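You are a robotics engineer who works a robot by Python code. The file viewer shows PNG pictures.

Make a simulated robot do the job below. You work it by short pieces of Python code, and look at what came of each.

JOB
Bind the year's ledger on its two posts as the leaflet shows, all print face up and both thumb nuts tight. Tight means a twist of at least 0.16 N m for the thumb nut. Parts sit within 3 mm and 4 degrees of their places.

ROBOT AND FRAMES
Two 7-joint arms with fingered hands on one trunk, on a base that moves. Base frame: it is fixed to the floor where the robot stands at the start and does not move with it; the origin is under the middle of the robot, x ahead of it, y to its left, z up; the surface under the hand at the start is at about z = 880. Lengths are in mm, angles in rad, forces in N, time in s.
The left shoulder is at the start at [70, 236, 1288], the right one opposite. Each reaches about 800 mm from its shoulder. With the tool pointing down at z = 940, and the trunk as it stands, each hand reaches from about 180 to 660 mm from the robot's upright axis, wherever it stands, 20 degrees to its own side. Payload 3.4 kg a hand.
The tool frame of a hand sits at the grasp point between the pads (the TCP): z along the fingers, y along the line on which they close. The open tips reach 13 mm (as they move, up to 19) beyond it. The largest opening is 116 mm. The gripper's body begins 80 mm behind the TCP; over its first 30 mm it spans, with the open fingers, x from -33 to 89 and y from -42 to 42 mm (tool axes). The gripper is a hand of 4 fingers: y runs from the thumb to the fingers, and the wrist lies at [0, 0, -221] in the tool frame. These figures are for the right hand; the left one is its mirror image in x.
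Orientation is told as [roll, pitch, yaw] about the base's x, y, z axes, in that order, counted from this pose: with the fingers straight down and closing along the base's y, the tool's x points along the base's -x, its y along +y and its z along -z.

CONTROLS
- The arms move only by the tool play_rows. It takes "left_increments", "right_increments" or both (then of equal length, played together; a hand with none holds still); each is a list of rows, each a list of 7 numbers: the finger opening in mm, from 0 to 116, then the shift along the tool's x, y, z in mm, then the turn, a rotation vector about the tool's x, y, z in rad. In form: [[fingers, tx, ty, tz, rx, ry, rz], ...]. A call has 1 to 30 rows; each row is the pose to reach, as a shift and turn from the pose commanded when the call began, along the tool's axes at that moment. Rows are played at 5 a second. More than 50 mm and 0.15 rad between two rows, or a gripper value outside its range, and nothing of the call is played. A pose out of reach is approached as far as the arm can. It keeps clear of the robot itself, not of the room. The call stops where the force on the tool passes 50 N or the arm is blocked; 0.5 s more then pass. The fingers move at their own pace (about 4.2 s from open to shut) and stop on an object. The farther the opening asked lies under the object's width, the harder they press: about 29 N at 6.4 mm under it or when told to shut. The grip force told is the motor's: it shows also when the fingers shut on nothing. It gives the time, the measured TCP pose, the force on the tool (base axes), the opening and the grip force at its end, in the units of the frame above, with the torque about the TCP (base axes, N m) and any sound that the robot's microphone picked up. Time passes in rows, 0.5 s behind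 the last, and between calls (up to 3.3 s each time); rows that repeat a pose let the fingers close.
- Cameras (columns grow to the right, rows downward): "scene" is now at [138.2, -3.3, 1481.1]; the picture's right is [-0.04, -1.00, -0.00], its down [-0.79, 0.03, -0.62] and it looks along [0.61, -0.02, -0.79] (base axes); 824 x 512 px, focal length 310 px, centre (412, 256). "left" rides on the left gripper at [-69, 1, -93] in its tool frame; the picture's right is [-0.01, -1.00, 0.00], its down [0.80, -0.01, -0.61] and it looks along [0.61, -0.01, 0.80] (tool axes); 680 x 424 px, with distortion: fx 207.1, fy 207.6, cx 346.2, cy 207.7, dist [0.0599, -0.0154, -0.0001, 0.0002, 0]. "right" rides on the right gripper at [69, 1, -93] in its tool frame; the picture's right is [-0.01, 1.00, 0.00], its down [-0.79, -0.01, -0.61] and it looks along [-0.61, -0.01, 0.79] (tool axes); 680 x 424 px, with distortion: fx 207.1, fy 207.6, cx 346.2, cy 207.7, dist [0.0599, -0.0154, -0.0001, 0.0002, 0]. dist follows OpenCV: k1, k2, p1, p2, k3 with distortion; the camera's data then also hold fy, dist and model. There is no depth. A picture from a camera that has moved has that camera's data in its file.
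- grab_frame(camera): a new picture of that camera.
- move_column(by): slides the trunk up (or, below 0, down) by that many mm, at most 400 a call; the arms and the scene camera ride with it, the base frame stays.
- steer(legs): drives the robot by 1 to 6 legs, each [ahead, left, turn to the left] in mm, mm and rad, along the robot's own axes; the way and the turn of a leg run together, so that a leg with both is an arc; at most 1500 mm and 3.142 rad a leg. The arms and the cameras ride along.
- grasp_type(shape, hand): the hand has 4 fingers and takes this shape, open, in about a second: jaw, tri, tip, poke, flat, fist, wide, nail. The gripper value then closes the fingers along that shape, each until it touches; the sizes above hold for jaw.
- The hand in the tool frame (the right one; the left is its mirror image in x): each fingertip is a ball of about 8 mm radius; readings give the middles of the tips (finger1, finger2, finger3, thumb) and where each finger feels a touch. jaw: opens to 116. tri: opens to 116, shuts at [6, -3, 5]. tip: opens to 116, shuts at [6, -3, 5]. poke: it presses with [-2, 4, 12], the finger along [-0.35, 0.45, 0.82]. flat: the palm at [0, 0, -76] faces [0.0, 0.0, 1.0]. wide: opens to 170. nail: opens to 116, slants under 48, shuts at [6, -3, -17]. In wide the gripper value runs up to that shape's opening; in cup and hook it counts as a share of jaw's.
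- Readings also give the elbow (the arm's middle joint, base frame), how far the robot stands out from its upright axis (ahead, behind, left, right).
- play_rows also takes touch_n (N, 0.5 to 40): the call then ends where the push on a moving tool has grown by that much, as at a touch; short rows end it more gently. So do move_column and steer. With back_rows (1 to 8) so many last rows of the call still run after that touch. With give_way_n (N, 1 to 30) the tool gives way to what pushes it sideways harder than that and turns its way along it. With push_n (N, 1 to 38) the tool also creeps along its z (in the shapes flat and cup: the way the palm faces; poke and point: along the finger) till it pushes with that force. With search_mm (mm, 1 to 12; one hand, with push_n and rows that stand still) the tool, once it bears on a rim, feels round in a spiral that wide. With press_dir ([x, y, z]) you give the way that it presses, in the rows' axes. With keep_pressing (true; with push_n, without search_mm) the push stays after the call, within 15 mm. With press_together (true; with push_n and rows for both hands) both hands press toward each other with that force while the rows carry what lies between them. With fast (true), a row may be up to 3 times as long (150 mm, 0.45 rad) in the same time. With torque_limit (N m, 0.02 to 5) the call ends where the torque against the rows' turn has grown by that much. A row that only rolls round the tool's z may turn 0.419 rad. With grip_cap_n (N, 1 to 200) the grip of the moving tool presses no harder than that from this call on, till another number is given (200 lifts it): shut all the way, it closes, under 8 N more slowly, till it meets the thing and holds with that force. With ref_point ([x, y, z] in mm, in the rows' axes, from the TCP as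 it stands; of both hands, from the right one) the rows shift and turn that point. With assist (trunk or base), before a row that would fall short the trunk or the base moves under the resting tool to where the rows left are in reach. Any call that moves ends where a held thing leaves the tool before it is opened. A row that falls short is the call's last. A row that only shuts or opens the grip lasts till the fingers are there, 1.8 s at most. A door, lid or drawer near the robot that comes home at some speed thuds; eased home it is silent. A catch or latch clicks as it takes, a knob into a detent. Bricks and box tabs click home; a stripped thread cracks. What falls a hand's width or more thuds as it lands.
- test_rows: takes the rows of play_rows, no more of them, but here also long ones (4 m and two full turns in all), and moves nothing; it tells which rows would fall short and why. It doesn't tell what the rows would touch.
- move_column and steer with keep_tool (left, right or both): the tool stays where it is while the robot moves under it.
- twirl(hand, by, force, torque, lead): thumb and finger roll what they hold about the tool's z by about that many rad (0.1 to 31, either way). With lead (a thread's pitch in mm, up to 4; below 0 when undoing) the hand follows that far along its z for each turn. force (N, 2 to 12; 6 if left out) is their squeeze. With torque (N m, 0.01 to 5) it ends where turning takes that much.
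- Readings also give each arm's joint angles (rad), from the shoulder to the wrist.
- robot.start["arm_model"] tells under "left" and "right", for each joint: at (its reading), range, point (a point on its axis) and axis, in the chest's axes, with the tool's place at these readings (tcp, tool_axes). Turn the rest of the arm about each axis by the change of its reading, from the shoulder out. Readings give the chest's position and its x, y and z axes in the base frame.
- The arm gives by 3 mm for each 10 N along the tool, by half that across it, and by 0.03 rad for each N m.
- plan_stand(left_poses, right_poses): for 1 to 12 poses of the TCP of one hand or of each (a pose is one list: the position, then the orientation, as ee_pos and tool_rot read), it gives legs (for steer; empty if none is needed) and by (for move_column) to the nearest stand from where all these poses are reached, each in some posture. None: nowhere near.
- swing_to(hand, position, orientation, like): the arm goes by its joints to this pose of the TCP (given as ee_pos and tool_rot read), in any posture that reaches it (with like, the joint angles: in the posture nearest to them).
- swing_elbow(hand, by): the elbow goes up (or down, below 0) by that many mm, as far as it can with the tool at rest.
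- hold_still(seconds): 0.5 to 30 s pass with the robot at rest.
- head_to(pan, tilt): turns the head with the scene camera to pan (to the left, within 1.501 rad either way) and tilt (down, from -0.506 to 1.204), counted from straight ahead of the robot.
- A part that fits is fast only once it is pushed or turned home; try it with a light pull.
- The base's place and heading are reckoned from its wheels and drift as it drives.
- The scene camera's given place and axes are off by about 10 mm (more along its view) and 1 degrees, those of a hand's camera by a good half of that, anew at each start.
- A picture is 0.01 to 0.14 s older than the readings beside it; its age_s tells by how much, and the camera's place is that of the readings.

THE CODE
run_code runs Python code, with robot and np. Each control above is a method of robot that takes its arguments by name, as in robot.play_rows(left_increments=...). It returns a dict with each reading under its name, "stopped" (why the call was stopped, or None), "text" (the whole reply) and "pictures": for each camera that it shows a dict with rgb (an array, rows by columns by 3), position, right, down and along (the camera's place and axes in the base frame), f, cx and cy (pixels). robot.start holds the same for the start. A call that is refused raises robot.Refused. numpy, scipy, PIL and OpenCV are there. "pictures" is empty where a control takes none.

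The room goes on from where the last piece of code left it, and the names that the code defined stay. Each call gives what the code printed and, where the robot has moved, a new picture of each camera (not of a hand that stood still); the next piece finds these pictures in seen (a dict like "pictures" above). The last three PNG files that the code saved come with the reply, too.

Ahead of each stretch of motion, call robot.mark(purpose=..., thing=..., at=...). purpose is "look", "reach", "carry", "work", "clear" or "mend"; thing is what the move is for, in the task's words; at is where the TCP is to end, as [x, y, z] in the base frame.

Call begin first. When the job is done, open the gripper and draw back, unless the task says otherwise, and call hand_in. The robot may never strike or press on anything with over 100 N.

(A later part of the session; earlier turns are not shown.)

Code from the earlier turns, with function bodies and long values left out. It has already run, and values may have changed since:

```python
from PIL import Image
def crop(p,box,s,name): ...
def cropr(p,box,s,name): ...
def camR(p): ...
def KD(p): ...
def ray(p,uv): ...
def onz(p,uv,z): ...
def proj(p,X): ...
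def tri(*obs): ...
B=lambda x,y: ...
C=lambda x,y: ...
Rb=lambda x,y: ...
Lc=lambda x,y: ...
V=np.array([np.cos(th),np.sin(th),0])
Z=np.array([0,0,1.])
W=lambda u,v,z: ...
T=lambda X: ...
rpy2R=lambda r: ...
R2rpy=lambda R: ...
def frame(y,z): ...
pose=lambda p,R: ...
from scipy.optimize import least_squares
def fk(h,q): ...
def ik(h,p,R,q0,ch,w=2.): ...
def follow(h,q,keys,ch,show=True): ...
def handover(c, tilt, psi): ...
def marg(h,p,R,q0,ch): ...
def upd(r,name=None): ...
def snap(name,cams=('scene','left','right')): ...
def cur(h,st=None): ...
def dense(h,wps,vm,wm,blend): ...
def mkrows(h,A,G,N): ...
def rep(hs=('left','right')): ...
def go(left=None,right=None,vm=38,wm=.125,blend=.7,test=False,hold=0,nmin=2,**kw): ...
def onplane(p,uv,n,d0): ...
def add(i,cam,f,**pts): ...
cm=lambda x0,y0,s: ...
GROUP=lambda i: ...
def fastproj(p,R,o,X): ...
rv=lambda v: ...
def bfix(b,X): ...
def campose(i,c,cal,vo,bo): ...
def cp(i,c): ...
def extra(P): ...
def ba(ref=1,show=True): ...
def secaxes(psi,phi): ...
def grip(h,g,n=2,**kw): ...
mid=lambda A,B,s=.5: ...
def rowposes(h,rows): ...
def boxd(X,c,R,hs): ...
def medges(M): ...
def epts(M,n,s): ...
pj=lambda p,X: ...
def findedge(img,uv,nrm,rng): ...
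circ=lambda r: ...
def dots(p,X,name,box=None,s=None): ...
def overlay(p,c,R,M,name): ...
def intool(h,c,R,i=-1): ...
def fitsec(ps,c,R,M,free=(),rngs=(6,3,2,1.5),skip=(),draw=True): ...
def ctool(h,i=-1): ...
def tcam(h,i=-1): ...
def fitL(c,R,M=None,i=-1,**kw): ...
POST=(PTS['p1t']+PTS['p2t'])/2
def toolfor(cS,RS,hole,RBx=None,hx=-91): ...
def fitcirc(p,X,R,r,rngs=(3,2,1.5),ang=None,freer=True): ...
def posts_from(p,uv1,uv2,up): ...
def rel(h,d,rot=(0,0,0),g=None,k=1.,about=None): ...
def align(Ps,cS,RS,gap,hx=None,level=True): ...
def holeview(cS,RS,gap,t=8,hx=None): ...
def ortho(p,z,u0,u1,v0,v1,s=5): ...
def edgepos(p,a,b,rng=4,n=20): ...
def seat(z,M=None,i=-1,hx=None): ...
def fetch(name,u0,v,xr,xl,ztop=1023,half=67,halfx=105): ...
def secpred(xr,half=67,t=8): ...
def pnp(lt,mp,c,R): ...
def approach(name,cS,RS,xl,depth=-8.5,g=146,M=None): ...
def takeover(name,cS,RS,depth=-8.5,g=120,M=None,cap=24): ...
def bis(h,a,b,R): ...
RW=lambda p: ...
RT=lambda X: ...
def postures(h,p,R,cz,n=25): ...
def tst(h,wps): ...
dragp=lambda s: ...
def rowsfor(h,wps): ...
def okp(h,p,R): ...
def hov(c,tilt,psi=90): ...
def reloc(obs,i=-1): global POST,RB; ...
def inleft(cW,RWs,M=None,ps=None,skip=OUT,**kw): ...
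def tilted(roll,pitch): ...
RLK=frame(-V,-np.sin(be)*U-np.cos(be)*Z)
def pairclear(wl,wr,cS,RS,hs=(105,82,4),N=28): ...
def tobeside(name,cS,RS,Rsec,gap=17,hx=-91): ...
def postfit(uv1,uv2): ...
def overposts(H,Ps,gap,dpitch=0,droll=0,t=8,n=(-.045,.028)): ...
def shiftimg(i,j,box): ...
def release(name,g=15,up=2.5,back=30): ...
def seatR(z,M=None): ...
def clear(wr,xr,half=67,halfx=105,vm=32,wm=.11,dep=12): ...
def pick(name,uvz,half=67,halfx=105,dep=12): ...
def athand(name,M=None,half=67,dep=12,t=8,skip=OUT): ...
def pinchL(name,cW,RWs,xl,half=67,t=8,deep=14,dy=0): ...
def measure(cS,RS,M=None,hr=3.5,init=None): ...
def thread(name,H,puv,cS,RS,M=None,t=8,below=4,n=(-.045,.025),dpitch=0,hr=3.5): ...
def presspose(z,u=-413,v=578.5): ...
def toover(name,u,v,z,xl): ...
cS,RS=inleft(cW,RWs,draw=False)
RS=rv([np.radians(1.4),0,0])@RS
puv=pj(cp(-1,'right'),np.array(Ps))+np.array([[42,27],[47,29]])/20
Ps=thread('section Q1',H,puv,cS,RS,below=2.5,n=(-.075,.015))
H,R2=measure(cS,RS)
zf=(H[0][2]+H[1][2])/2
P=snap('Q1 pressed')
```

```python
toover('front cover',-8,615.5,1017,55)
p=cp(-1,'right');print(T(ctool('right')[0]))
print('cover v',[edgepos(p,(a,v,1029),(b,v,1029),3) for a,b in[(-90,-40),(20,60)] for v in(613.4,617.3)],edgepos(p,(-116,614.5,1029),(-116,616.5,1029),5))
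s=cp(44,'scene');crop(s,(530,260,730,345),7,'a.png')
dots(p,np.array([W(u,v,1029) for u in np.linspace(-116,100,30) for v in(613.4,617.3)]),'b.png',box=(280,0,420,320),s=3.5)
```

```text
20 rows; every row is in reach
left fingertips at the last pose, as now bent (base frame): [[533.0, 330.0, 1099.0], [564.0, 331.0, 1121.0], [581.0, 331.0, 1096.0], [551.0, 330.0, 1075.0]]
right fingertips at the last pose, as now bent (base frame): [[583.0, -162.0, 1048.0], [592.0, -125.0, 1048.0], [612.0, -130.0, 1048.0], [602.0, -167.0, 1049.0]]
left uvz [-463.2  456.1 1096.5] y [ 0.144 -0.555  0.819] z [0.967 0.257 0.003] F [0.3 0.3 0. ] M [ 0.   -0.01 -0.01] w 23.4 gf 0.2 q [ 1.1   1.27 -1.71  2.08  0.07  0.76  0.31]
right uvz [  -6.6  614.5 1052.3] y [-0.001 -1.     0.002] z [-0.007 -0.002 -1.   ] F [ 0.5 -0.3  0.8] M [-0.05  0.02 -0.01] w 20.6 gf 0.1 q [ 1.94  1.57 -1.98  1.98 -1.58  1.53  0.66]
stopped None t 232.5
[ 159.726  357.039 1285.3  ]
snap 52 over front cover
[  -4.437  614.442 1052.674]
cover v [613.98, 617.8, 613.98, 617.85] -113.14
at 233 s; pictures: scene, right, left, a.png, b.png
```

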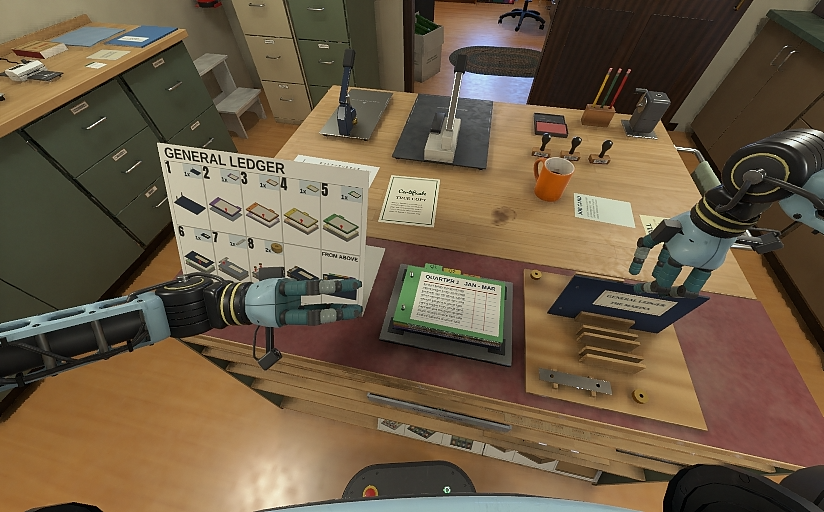

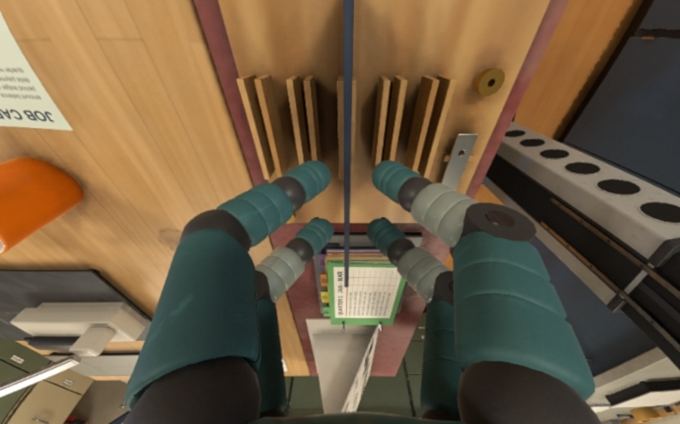

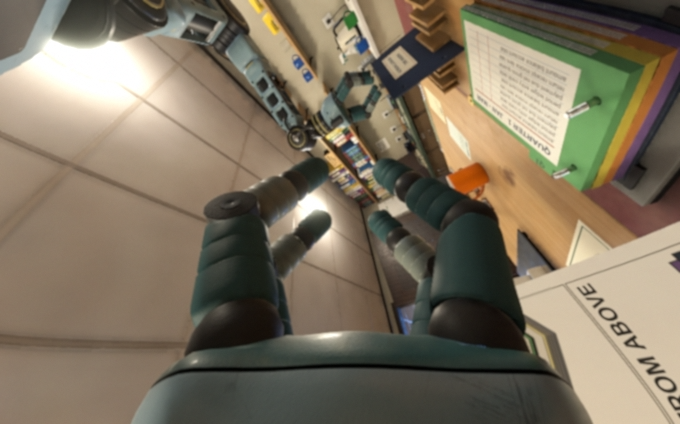

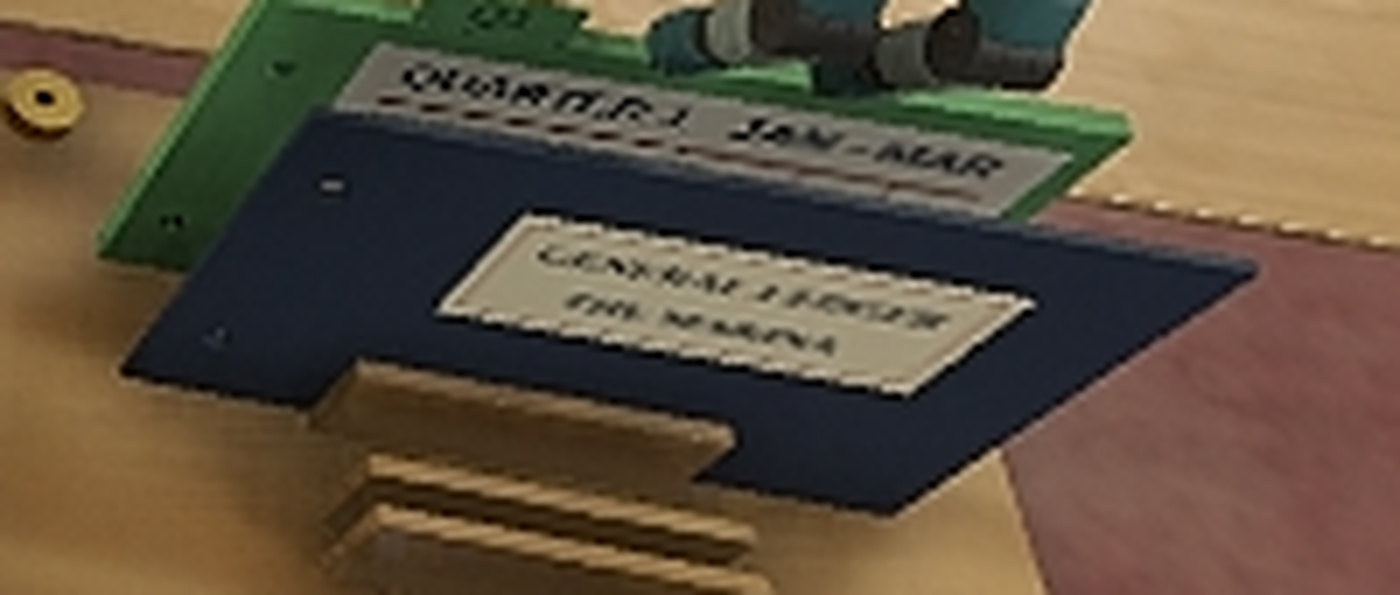

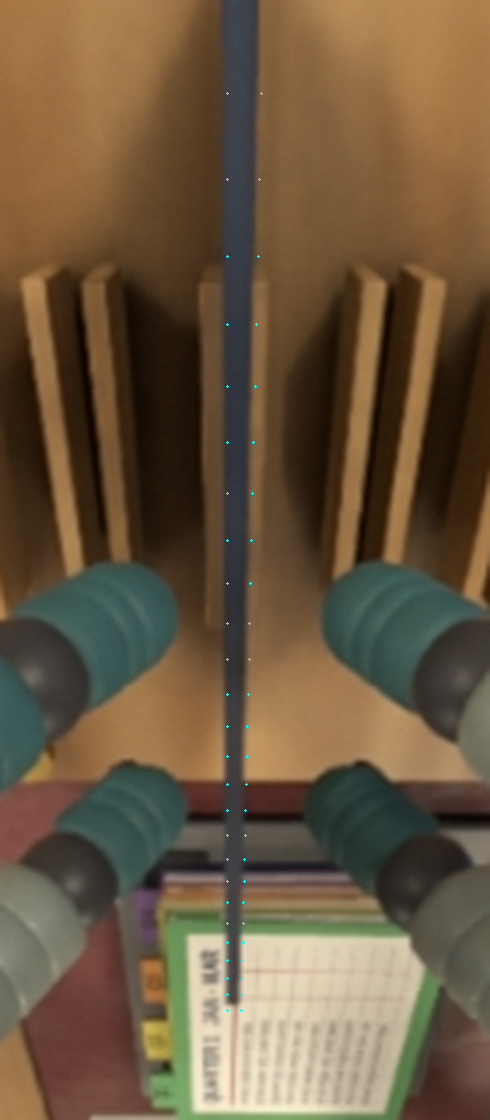

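```python
f=cm(530,260,7);K={n:T(onplane(s,f(*xy),V,614)) for n,xy in dict(TL=(318,118),TR=(1257,270),BL=(121,373),BR=(890,517),a=(523,213),b=(1038,301),c=(436,312),d=(907,397),h1=(333,186),h2=(216,339)).items()}
c0=(K['TL']+K['TR']+K['BL']+K['BR'])/4;print(c0,{n:(x-c0)[[0,2]].round(1).tolist() for n,x in K.items()})
g_=lambda ns,k:float(np.mean([K[n][k]-c0[k] for n in ns]))
COV=dict(x0=-108.,x1=108.,hy=70.,lx0=g_('ac',0),lx1=g_('bd',0),ly0=g_('cd',2),ly1=g_('ab',2),hx=-91.,t=4.);print(COV)
RACK={}
wr=pick('front cover',(-5.3,615.9,1017),half=70,halfx=108,dep=12)
r=go(right=wr,vm=32,wm=.11);cW,RWs=athand('front cover',COV,half=70,t=4,skip=())
```

```text
[ -7.015 614.    958.412] {'TL': [-106.8, 69.7], 'TR': [107.0, 70.2], 'BL': [-108.5, -68.3], 'BR': [108.2, -71.6], 'a': [-46.4, 44.5], 'b': [75.7, 43.6], 'c': [-45.1, -7.0], 'd': [76.0, -8.7], 'h1': [-92.2, 42.5], 'h2': [-91.2, -40.3]}
{'x0': -108.0, 'x1': 108.0, 'hy': 70.0, 'lx0': -45.743951834942635, 'lx1': 75.81779025722454, 'ly0': -7.843870592556129, 'ly1': 44.07161240309176, 'hx': -91.0, 't': 4.0}
right uvz [  -6.9  615.2 1018.4] y [-0.001 -1.     0.002] z [-0.007 -0.002 -1.   ] F [ 0.4 -0.5  0.3] M [ 0.03 -0.   -0.01] w 20.6 gf 0.0 q [ 1.87  1.56 -2.02  1.96 -1.62  1.43  0.67]
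stopped None t 234.1
right uvz [  -7.3  616.2 1016.5] y [-0.002 -1.     0.003] z [-0.007 -0.003 -1.   ] F [-0.1  0.4  0.5] M [-0.01  0.04  0.06] w 1.8 gf 29.1 q [ 1.86  1.56 -2.02  1.96 -1.62  1.42  0.67]
stopped None t 235.7
{'right_fingertips': [[18.7, 6.8, 4.3], [-18.7, 6.6, 4.2], [-18.9, -7.5, 3.8], [19.1, -7.3, 3.0]], 'right_touch': [[18.7, 2.0, 4.2], [-18.9, 2.1, 4.0], [-19.2, -2.0, 5.2], [19.2, -1.7, 2.1]]}
[-0.158  0.011  0.1  ]
{'left': 35}
28 rows; every row is in reach
right fingertips at the last pose, as now bent (base frame): [[584.0, 169.0, 1125.0], [615.0, 170.0, 1147.0], [623.0, 170.0, 1135.0], [592.0, 168.0, 1113.0]]
right uvz [-309.2  542.9 1130.4] y [ 0.147 -0.558  0.817] z [-0.966 -0.26  -0.004] F [ 0.8 -0.3 -1. ] M [ 0.02 -0.04  0.01] w 1.9 gf 28.7 q [ 1.41  1.26 -1.9   1.94  0.12  0.91  0.4 ]
stopped None t 241.8
snap 53 front cover at handover
0spine:50/0.01 0top:27/-0.26 0fore:37/0.14 0bot:0/0.97 0Ls:50/-0.08 0Lt:48/0.10 0Lf:5/-0.57 0Lb:0/-1.15
right face centre in tool [-0.31 -2.3  56.62] rot deg [2.84 0.81 1.98]
at 242 s; pictures: scene, right, fit0.png, a.png
```

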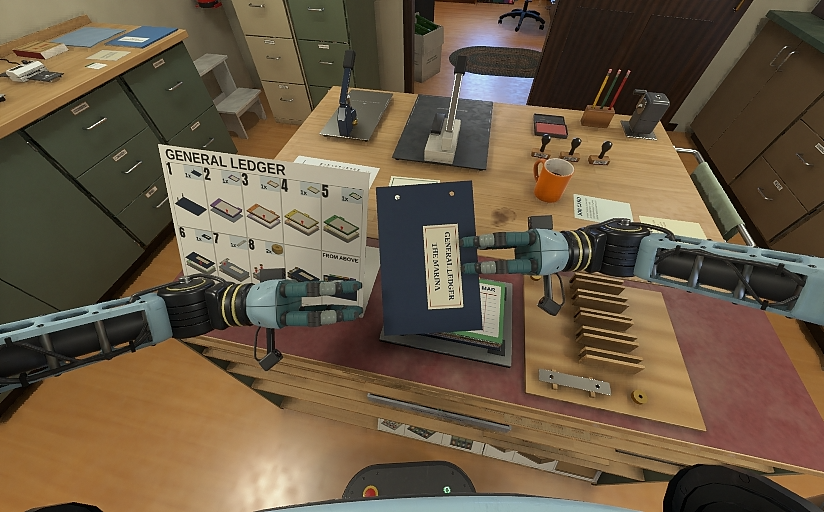

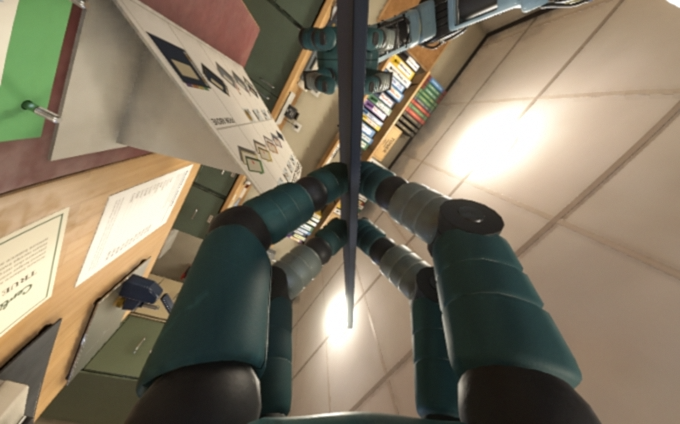

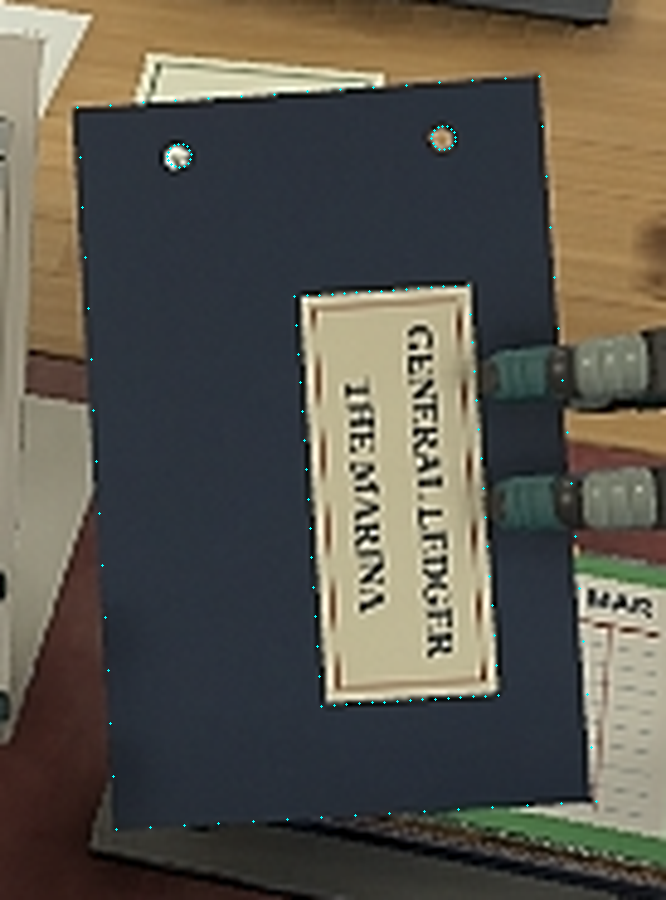

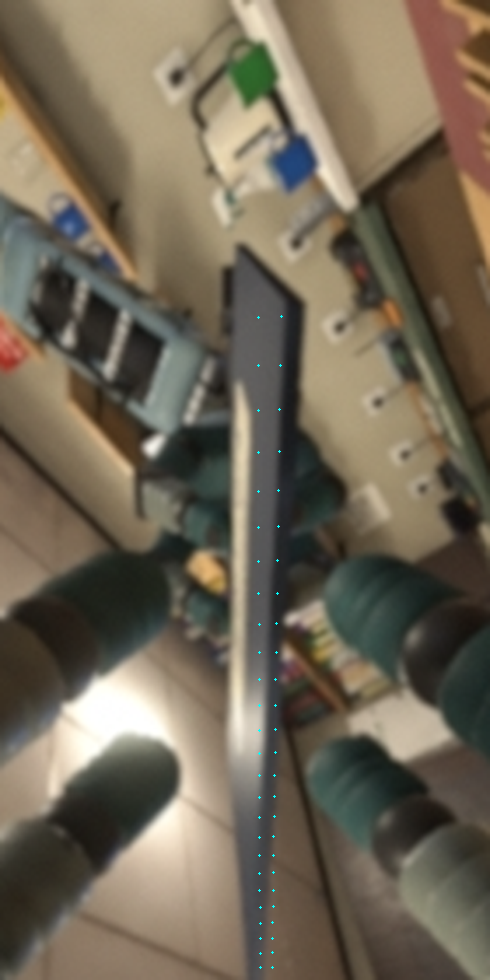

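```python
s,ll,rr=[cp(-1,c) for c in('scene','left','right')]
c1,R1,M1=fitsec([s],cW,RWs,COV,free=('hy','lx0','lx1','ly0','ly1'),rngs=(3,2,1.5),draw=False);print(M1);intool('right',c1,R1)
Hs=[fitcirc(s,c1+R1@[-91,y,0],R1,3.5,rngs=(1.5,1.2)) for y in(-40,40)];print([((X-c1)@R1,r_) for X,r_,n in Hs])
cor=lambda hx,hy:np.array([[-hx,-hy,0],[-hx,hy,0],[hx,hy,0],[hx,-hy,0.]])
uvS=pj(s,c1+cor(108,M1['hy'])@R1.T);f=cm(280,0,3.5)
def F(x):
    c,R=c1+x[:3],R1@rv(x[3:6]);hx,hy=108+x[6],70.5+x[7];Wp=lambda m:c+R@np.array(m,float)
    return np.r_[(pj(s,c+cor(hx,hy)@R.T)-uvS).ravel()*3,pj(ll,Wp([hx,-hy,-4]))[0]-f(304,303),pj(ll,Wp([hx,hy,0]))[0]-f(238,243),pj(ll,Wp([x[8]-80,-hy,-4]))[0]-f(270,960),pj(rr,Wp([-hx,hy,-2]))[0]-(350.7,328),x[6]*.5]
x=least_squares(F,np.zeros(9));print(x.x,x.fun.round(1));cW,RWs=c1+x.x[:3],R1@rv(x.x[3:6]);intool('right',cW,RWs)
k=(108+x.x[6])/108;COV=dict({n:v*k for n,v in M1.items()},t=4.,hx=float(np.mean([((X-c1)@R1)[0] for X,_,_ in Hs])*k));print(COV)
```

```text
0spine:50/-0.01 0top:43/-0.01 0fore:37/-0.00 0bot:47/0.01 0Ls:50/-0.00 0Lt:50/0.01 0Lf:50/-0.01 0Lb:50/0.01
{'x0': -108.0, 'x1': 108.0, 'hy': np.float64(70.4676181867295), 'lx0': np.float64(-46.365343331141126), 'lx1': np.float64(74.38702301817334), 'ly0': np.float64(-5.178863660640843), 'ly1': np.float64(45.320930042476824), 'hx': -91.0, 't': 4.0}
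right face centre in tool [ 0.67 -2.76 57.64] rot deg [3.67 0.85 0.01]
[(array([-90.837, -39.808,   0.   ]), np.float64(3.577790240338428)), (array([-90.716,  39.974,   0.   ]), np.float64(3.282594809702962))]
[-0.673  0.024  0.388 -0.005  0.001  0.001  0.054 -0.213  6.533] [-0.1  0.1 -0.4  0.2  0.   0.8  0.4  1.3  0.9  1.7 -0.6  1.3 -1.  -0.1 -0.4  0.7  0. ]
right face centre in tool [ 0.99 -2.06 57.67] rot deg [ 3.41  0.91 -0.04]
{'x0': np.float64(-108.05444502370037), 'x1': np.float64(108.05444502370037), 'hy': np.float64(70.50314236397287), 'lx0': np.float64(-46.388717055368346), 'lx1': np.float64(74.42452304809208), 'ly0': np.float64(-5.181474432444033), 'ly1': np.float64(45.343777256460946), 'hx': -90.822351946122, 't': 4.0}
at 242 s; pictures: none, as the robot has not moved
```

```python
pinchL('front cover',cW,RWs,55,half=70.5,t=4,deep=14)
cS,RS=inleft(cW,RWs,COV,skip=(),draw=False)
RS=rv([np.radians(1.0),0,0])@RS
P=tobeside('front cover',cS,RS,tilted(7.2,1),gap=15)
H,R2=measure(cS,RS,COV);Ps=postfit(*pj(cp(-1,'right'),np.array(Ps)))
```

```text
left uvz [-410.6  471.6 1090.6] y [ 0.073 -0.576  0.815] z [0.971 0.229 0.074] F [-0.1  0.6  0.2] M [-0.01  0.02  0.02] w 19.4 gf 0.0 q [ 1.02  1.07 -1.67  2.    0.14  0.7   0.2 ]
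stopped None t 244.0
left uvz [-411.2  472.3 1092. ] y [ 0.073 -0.576  0.814] z [0.971 0.229 0.074] F [0.8 0.5 0.6] M [0.08 0.01 0.03] w 0.0 gf 29.4 q [ 1.01  1.07 -1.67  2.01  0.14  0.7   0.2 ]
stopped None t 245.6
{'left_fingertips': [[-19.2, 6.8, 4.2], [18.4, 7.8, 3.6], [19.2, -6.6, 4.5], [-18.1, -5.8, 3.2]], 'left_touch': [[-19.4, 2.0, 3.9], [18.3, 2.1, 3.7], [18.9, -1.3, 3.8], [-17.6, -1.8, 4.4]]}
right uvz [-310.6  543.2 1130. ] y [ 0.146 -0.554  0.82 ] z [-0.965 -0.261 -0.004] F [-0.3 -1.5 -2.1] M [-0.06 -0.04  0.02] w 1.8 gf 28.6 q [ 1.41  1.26 -1.9   1.94  0.12  0.91  0.41]
stopped None t 245.6
right uvz [-310.3  543.6 1130.5] y [ 0.147 -0.554  0.82 ] z [-0.965 -0.261 -0.003] F [ 0.4 -0.8  0.2] M [ 0.02 -0.01  0.  ] w 20.2 gf 0.1 q [ 1.41  1.26 -1.9   1.94  0.12  0.91  0.41]
stopped None t 246.6
{'right_fingertips': [[19.3, 17.5, 4.4], [-19.4, 17.8, 5.2], [-19.4, -17.8, 4.3], [19.2, -19.6, 4.9]]}
snap 54 front cover in left
0spine:50/-0.01 0top:44/-0.02 0fore:33/0.00 0bot:41/-0.01 0Ls:50/-0.01 0Lt:50/0.00 0Lf:50/0.00 0Lb:50/-0.01
in left [55.1 -1.5 60.1] [ 3.04 -0.31 -1.12]
[-3, -3, 2, 21, 33, 35, 32, 33, 40, 50, 60, 67, 70, 72, 74, 78, 83, 90, 98, 108, 115, 116, 108, 95, 78, 60, 49, 45] u range -482.0 -181.0
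left uvz [-233.5  521.3  976. ] y [-0.114 -0.06   0.992] z [-0.01   0.998  0.059] F [-0.1  0.6  0.5] M [-0.05 -0.04  0.01] w 0.0 gf 28.9 q [ 0.08 -0.11 -1.44  1.36  1.54  1.19 -1.34]
right uvz [-420.3  582.1 1020.9] y [ 0.005 -1.     0.001] z [-0.172 -0.002 -0.985] F [0.2 0.5 0. ] M [ 0.01  0.03 -0.01] w 19.0 gf 0.0 q [ 1.95  0.27 -2.16  1.67 -1.19  0.91  1.44]
stopped None t 252.2
[-503.687  179.993 1018.8  ] [-113.501  522.075 1370.9  ] [[-19.5, 2.6, 3.3], [18.3, 2.4, 4.0], [18.7, -2.2, 4.4], [-17.4, -0.8, 4.6]]
snap 55 front cover beside posts
0spine:48/0.01 0top:10/-0.00 0bot:12/0.02
kin [-378.6  581.4  959.5] [-0.61 -7.7  -0.1 ]
right [-376.  581.  958.] [-1.95 -7.31 -0.12]
[(array([-90.41, -39.49,   0.  ]), 2.88, 37), (array([-90.41,  39.49,   0.  ]), 2.92, 36)]
holes [-376.3   540.96  957.62] [-375.83  620.91  954.92]
posts [-408.84  540.18  945.  ] [-409.    620.18  945.  ]
at 252 s; pictures: scene, right, left, a.png, posts.png
```

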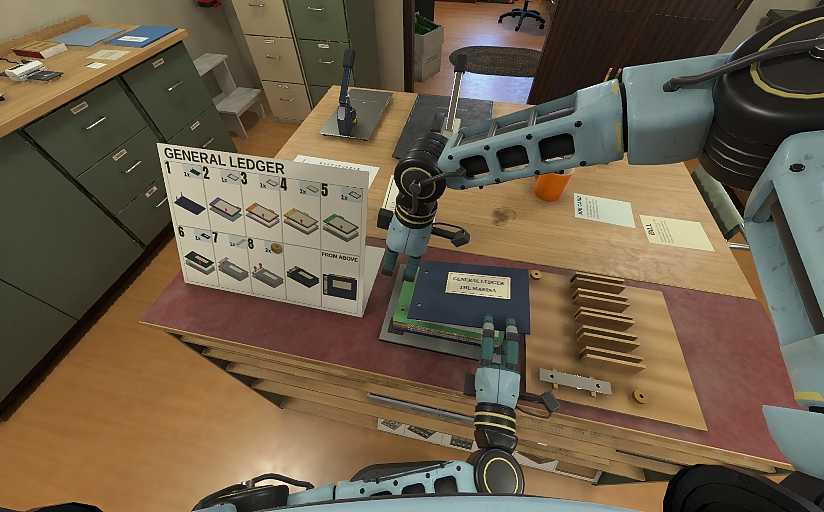

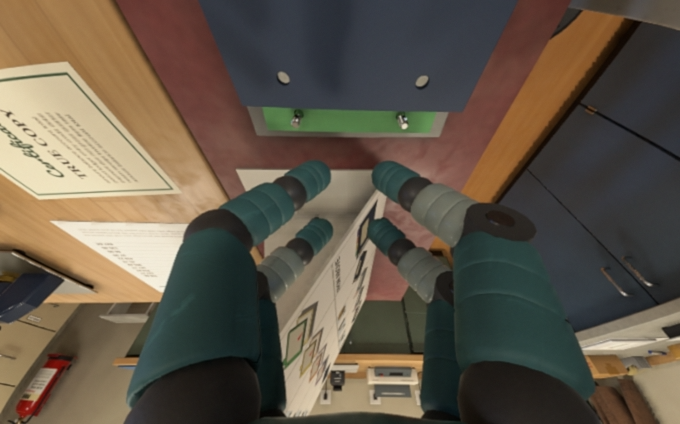

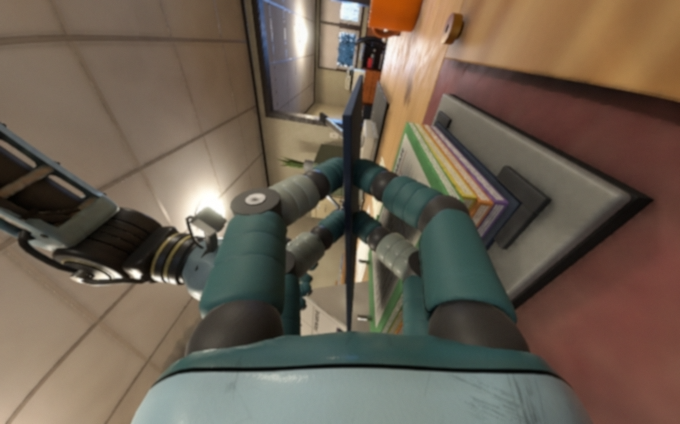

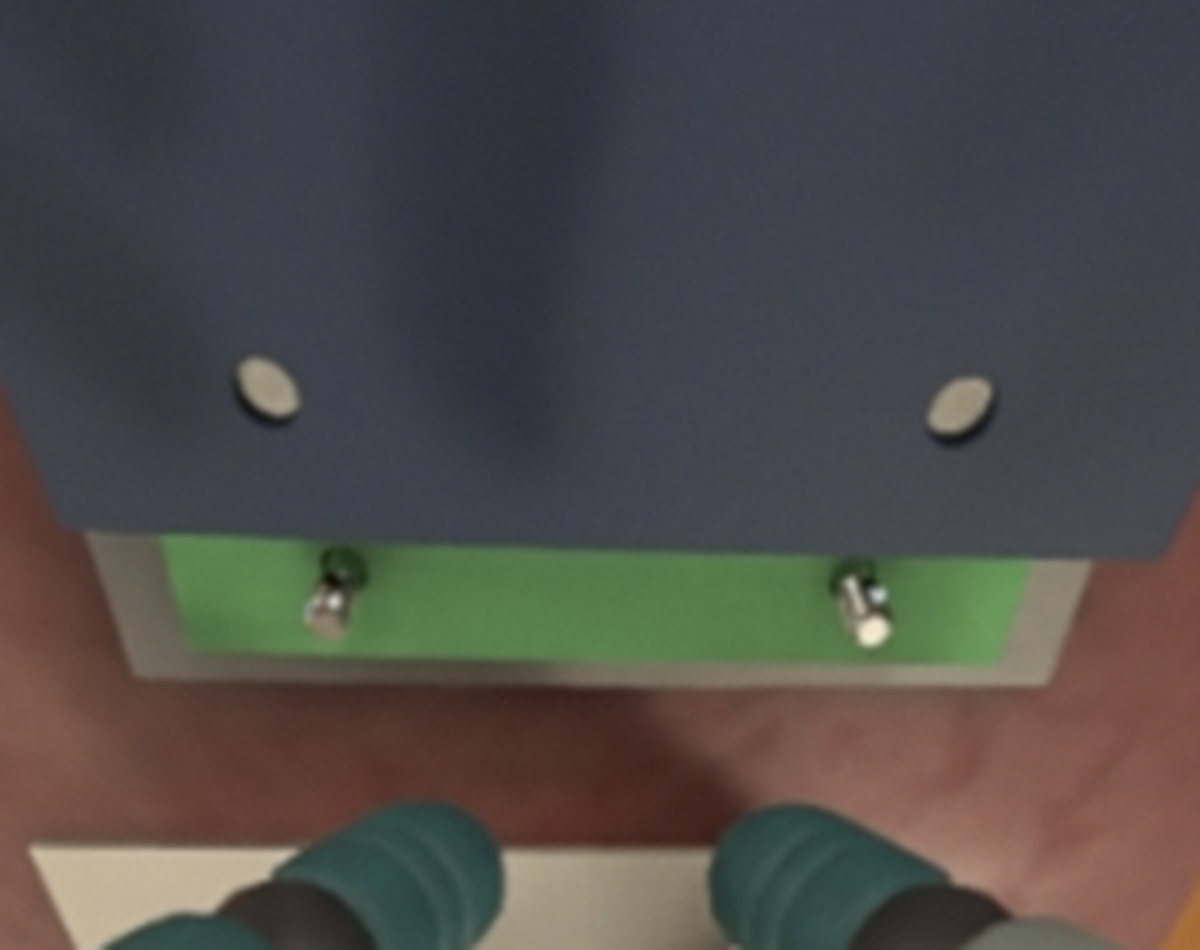

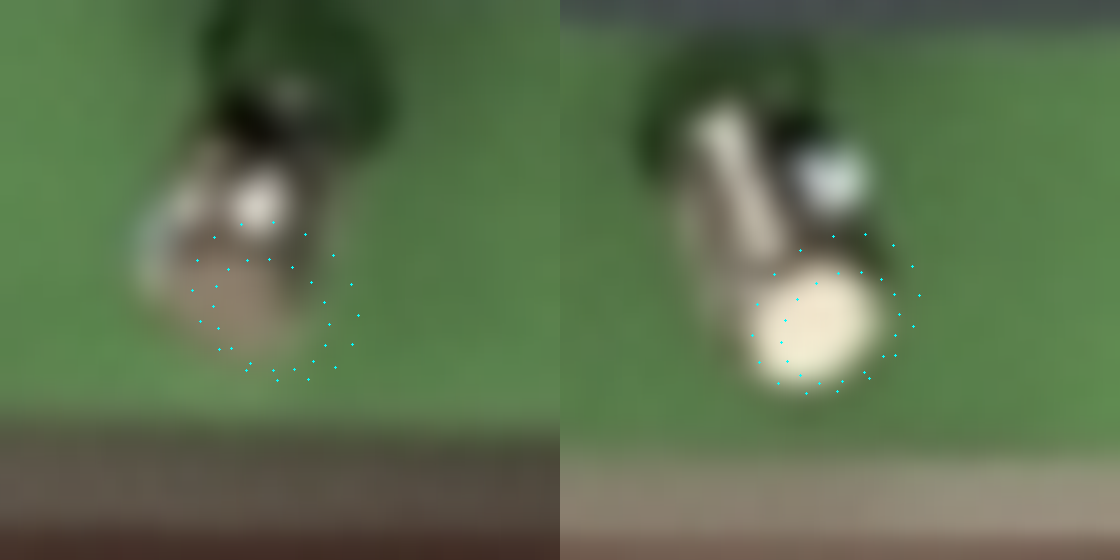

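```python
puv=pj(cp(-1,'right'),np.array(Ps))+np.array([[-25,-1],[-35,-14]])/20
Ps=posts_from(cp(-1,'right'),*puv,Z);print('posts',T(Ps[0]),T(Ps[1]))
d,rot,hm=overposts(H,Ps,7.5,t=4,n=(0,0));w=[rel('left',d,rot,about=hm)]
robot.mark(purpose='carry',thing='front cover',at=list(w[-1][0]-14*Z))
go(left=w,vm=8,touch_n=3)
P=snap('cover over posts');H,R2=measure(cS,RS,COV,3);sh=shiftimg(-2,-1,(20,80,170,210));print('image shift',sh)
Ps=posts_from(cp(-1,'right'),*(np.array(puv)+sh),Z);print('posts',T(Ps[0]),T(Ps[1]));d,rot,hm=overposts(H,Ps,-6.5,t=4,n=(0,0))
dots(cp(-1,'right'),np.concatenate([X+circ(3.5)@R2.T+(hm[2]-X[2]+dz)*Z+2*R2[:,2] for X,dz in zip(Ps,(1.3,-1.3))]),'a.png',box=(250,100,460,170),s=6.5)
```

```text
posts [-408.555  541.249  945.497] [-408.254  621.248  945.497]
shift [-32.34   0.31  -3.27] yaw deg 0.12
left uvz [-264.5  522.1  974.4] y [-0.114 -0.057  0.992] z [-0.008  0.998  0.057] F [ 0.6 -0.8  0.2] M [-0.07 -0.03  0.  ] w 0.0 gf 29.0 q [ 0.08  0.   -1.41  1.48  1.55  1.16 -1.34]
stopped None t 254.2
snap 56 cover over posts
0spine:50/0.01 0top:18/0.01 0bot:18/0.00 0Ls:50/-0.02 0Lt:7/-0.05 0Lb:7/-0.04
kin [-409.5  582.6  957.8] [-0.73 -7.7  -0.22]
right [-408.   581.   956.1] [-2.11 -7.14  0.15]
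[(array([-90.14, -39.56,   0.  ]), 2.49, 43), (array([-91.28,  39.92,   0.  ]), 3.41, 36)]
holes [-407.85  541.24  956.78] [-408.9   621.17  953.69]
image shift [ 0.365 -0.22 ]
posts [-408.685  540.843  945.608] [-408.349  620.842  945.608]
shift [ -0.14  -0.36 -16.13] yaw deg -0.99
at 254 s; pictures: scene, left, a.png
```

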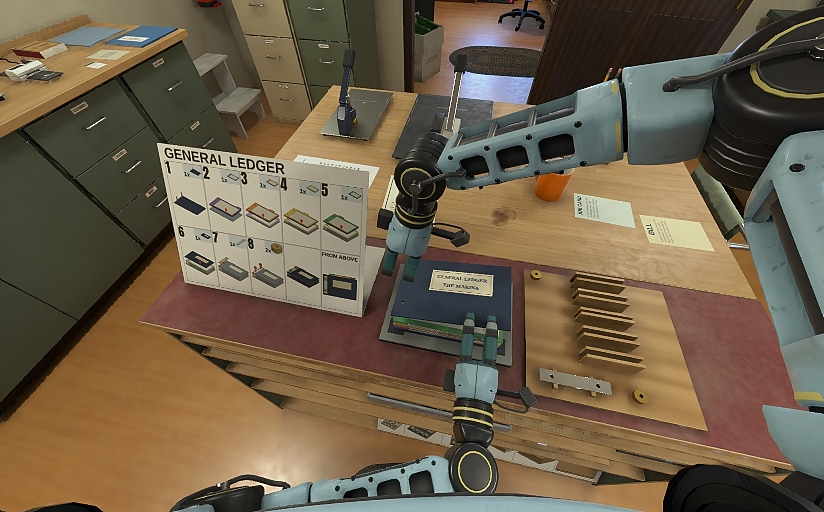

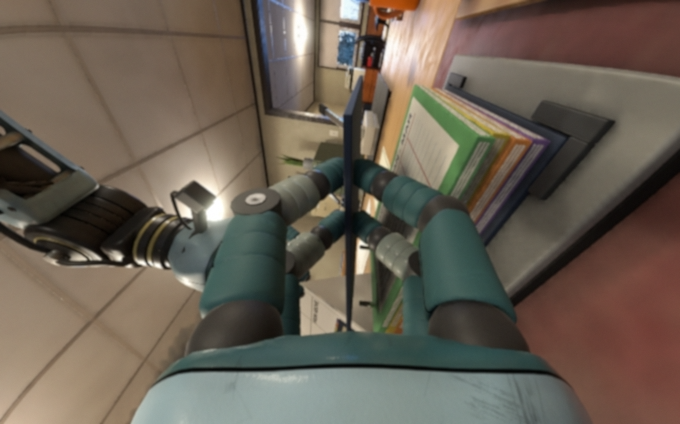

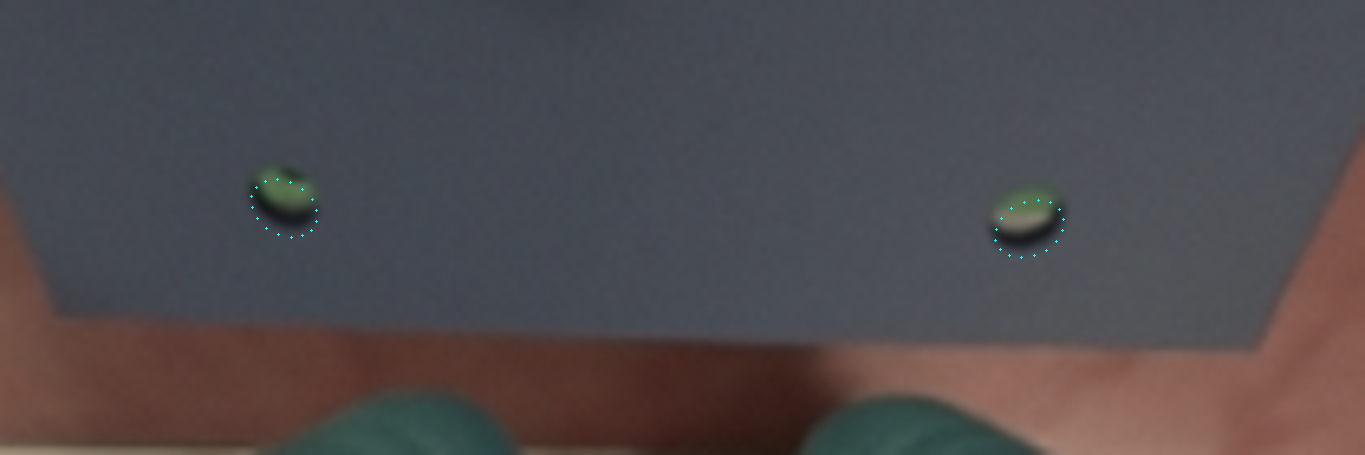

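```python
rot=(0,0,np.radians(-.25))
r=go(left=[rel('left',(-.6,-.1,-1.5),rot,about=hm,k=.5),rel('left',(-.6,-.1,-15.5),rot,about=hm)],vm=2.5,touch_n=3,blend=.3)
P=snap('cover threaded');crop(P['right'],(230,40,470,190),5,'a.png');crop(P['left'],(320,140,560,345),4,'b.png')
```

```text
left uvz [-264.3  522.   960.5] y [-0.099 -0.059  0.993] z [-0.004  0.998  0.059] F [ 1.9 -0.3  0.9] M [ 0.02  0.16 -0.03] w 0.0 gf 28.5 q [ 0.08 -0.   -1.41  1.42  1.53  1.16 -1.3 ]
stopped stopped in row 10 (left hand): the force on the tool changed by as much as was asked; the commanded pose now lies on the row's line, as far along as the tool got t 256.9
snap 57 cover threaded
at 257 s; pictures: scene, left, a.png, b.png
```

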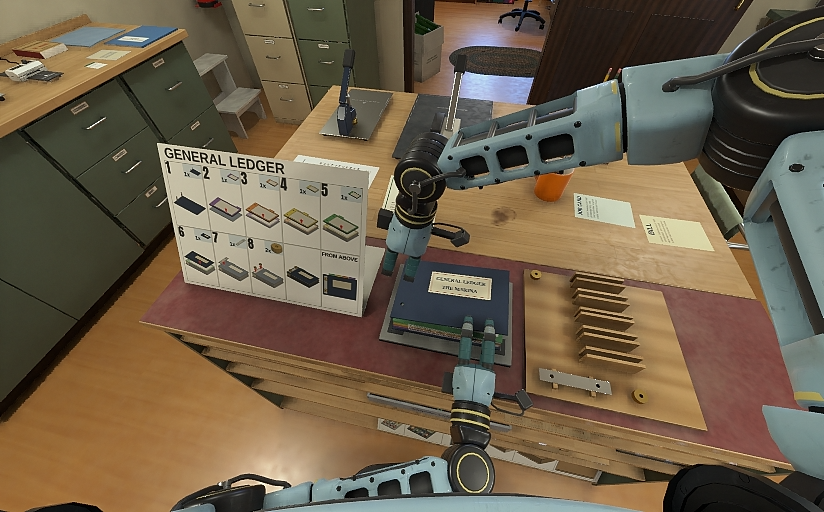

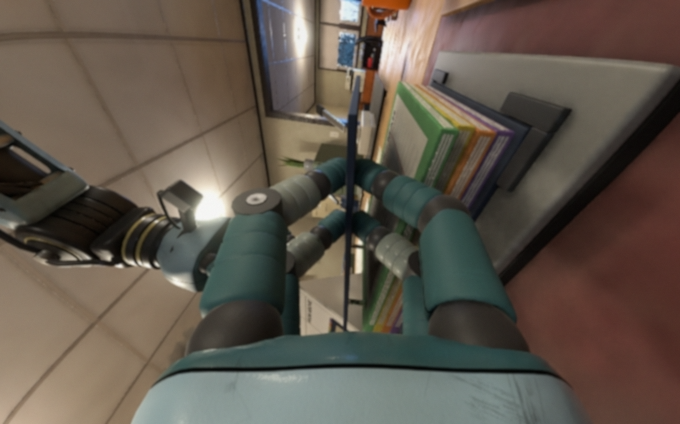

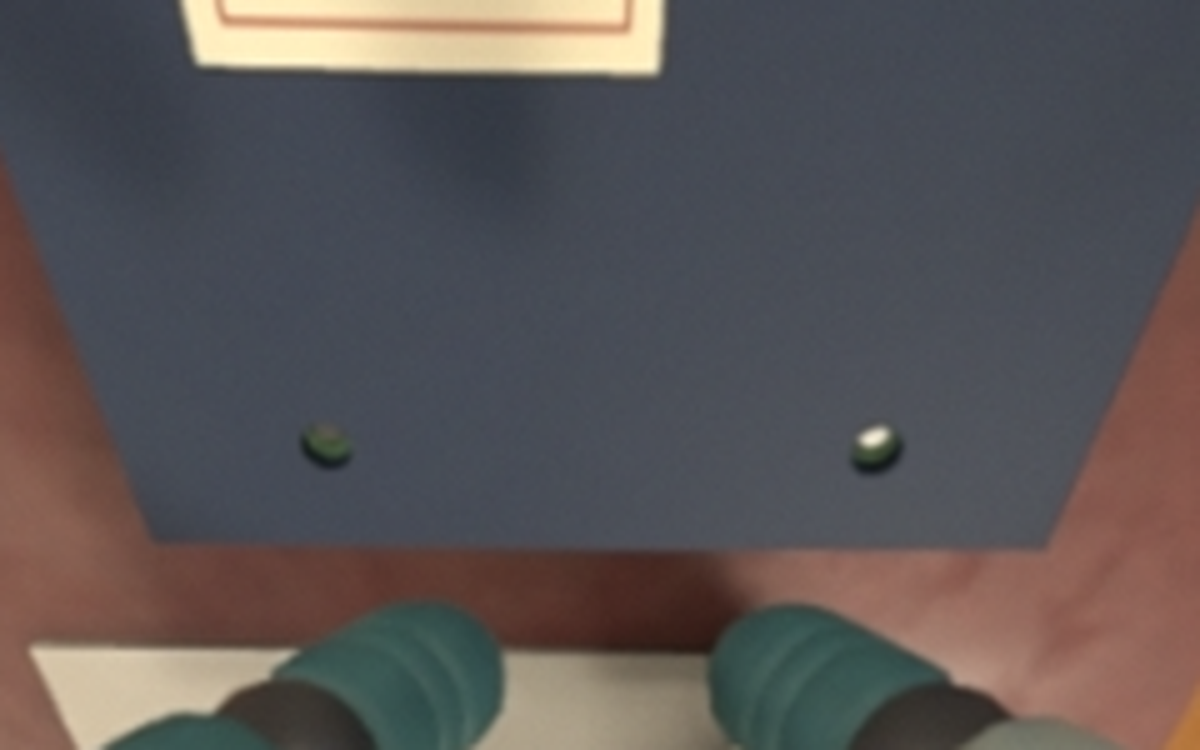

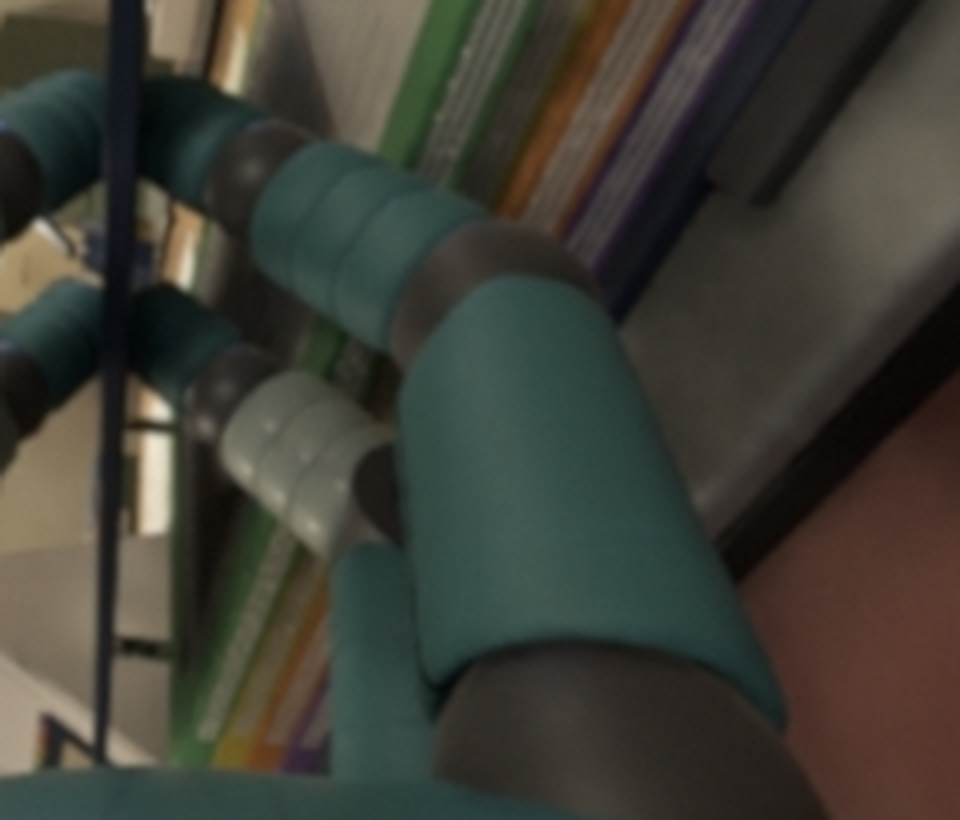

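```python
H,R2=measure(cS,RS,COV,3.5,init=(POST+tilted(5,0)@[90.8,0,0]+4*Z,tilted(5,0)));sh=shiftimg(55,-1,(20,80,170,210));print('image shift',sh)
Ps=posts_from(cp(-1,'right'),*(np.array(puv)+sh),Z);print('posts',T(Ps[0]),T(Ps[1]))
rr=cp(-1,'right');ims=[]
for X,Hh in zip(Ps,H):
    u,v=pj(rr,X)[0].round().astype(int);dots(rr,np.concatenate([X+circ(2.1),Hh+circ(3.5)@R2.T]),'tmp.png',box=(u-14,v-12,u+14,v+16),s=20);ims.append(np.array(Image.open('tmp.png')))
import os;os.remove('tmp.png');Image.fromarray(np.hstack(ims[::-1])).save('posts.png')
```

```text
0spine:50/-0.01 0top:18/0.02 0bot:18/-0.02 0Ls:50/0.01 0Lt:7/-0.07 0Lb:8/0.01
kin [-409.2  582.2  949.9] [-0. -5. -0.]
right [-409.2  581.2  949.7] [-0.03 -4.72  0.06]
[(array([-91.09, -39.91,   0.  ]), 3.74, 46), (array([-91.09,  40.1 ,   0.  ]), 3.63, 45)]
holes [-409.43  541.25  949.73] [-409.39  621.25  949.69]
image shift [ 0.485 -0.043]
posts [-408.402  540.815  945.616] [-408.059  620.814  945.616]
at 257 s; pictures: posts.png
```

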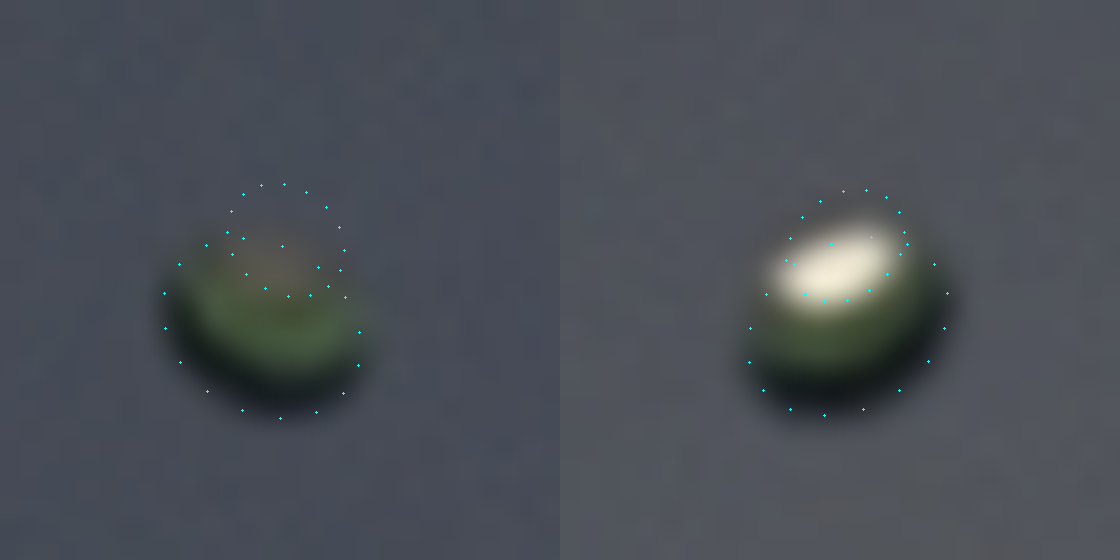

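```python
r=go(left=[rel('left',(1.3,-.4,0))],vm=.4)
P=snap('cover eased');crop(P['right'],(230,40,470,190),5,'a.png');crop(P['left'],(320,140,560,345),4,'b.png')
H,R2=measure(cS,RS,COV,3.5,init=(POST+tilted(6,1)@[90.8,0,0]+1*Z,tilted(6,1)))
```

```text
left uvz [-264.1  521.8  960.9] y [-0.101 -0.059  0.993] z [-0.004  0.998  0.059] F [ 0.7 -0.2  0.5] M [ 0.01  0.13 -0.03] w 0.0 gf 28.6 q [ 0.08 -0.   -1.41  1.42  1.53  1.16 -1.3 ]
stopped None t 258.4
snap 58 cover eased
0spine:50/0.02 0top:18/0.01 0bot:18/-0.01 0Ls:50/0.00 0Lt:7/-0.05 0Lb:7/0.03
kin [-409.2  582.2  946.9] [-1.   -6.    0.05]
right [-409.   581.1  949.4] [-0.03 -4.99  0.06]
[(array([-91.12, -40.  ,   0.  ]), 3.71, 44), (array([-90.99,  40.09,  -0.  ]), 3.72, 38)]
holes [-409.29  541.12  949.57] [-409.12  621.12  949.53]
at 258 s; pictures: scene, a.png, b.png
```

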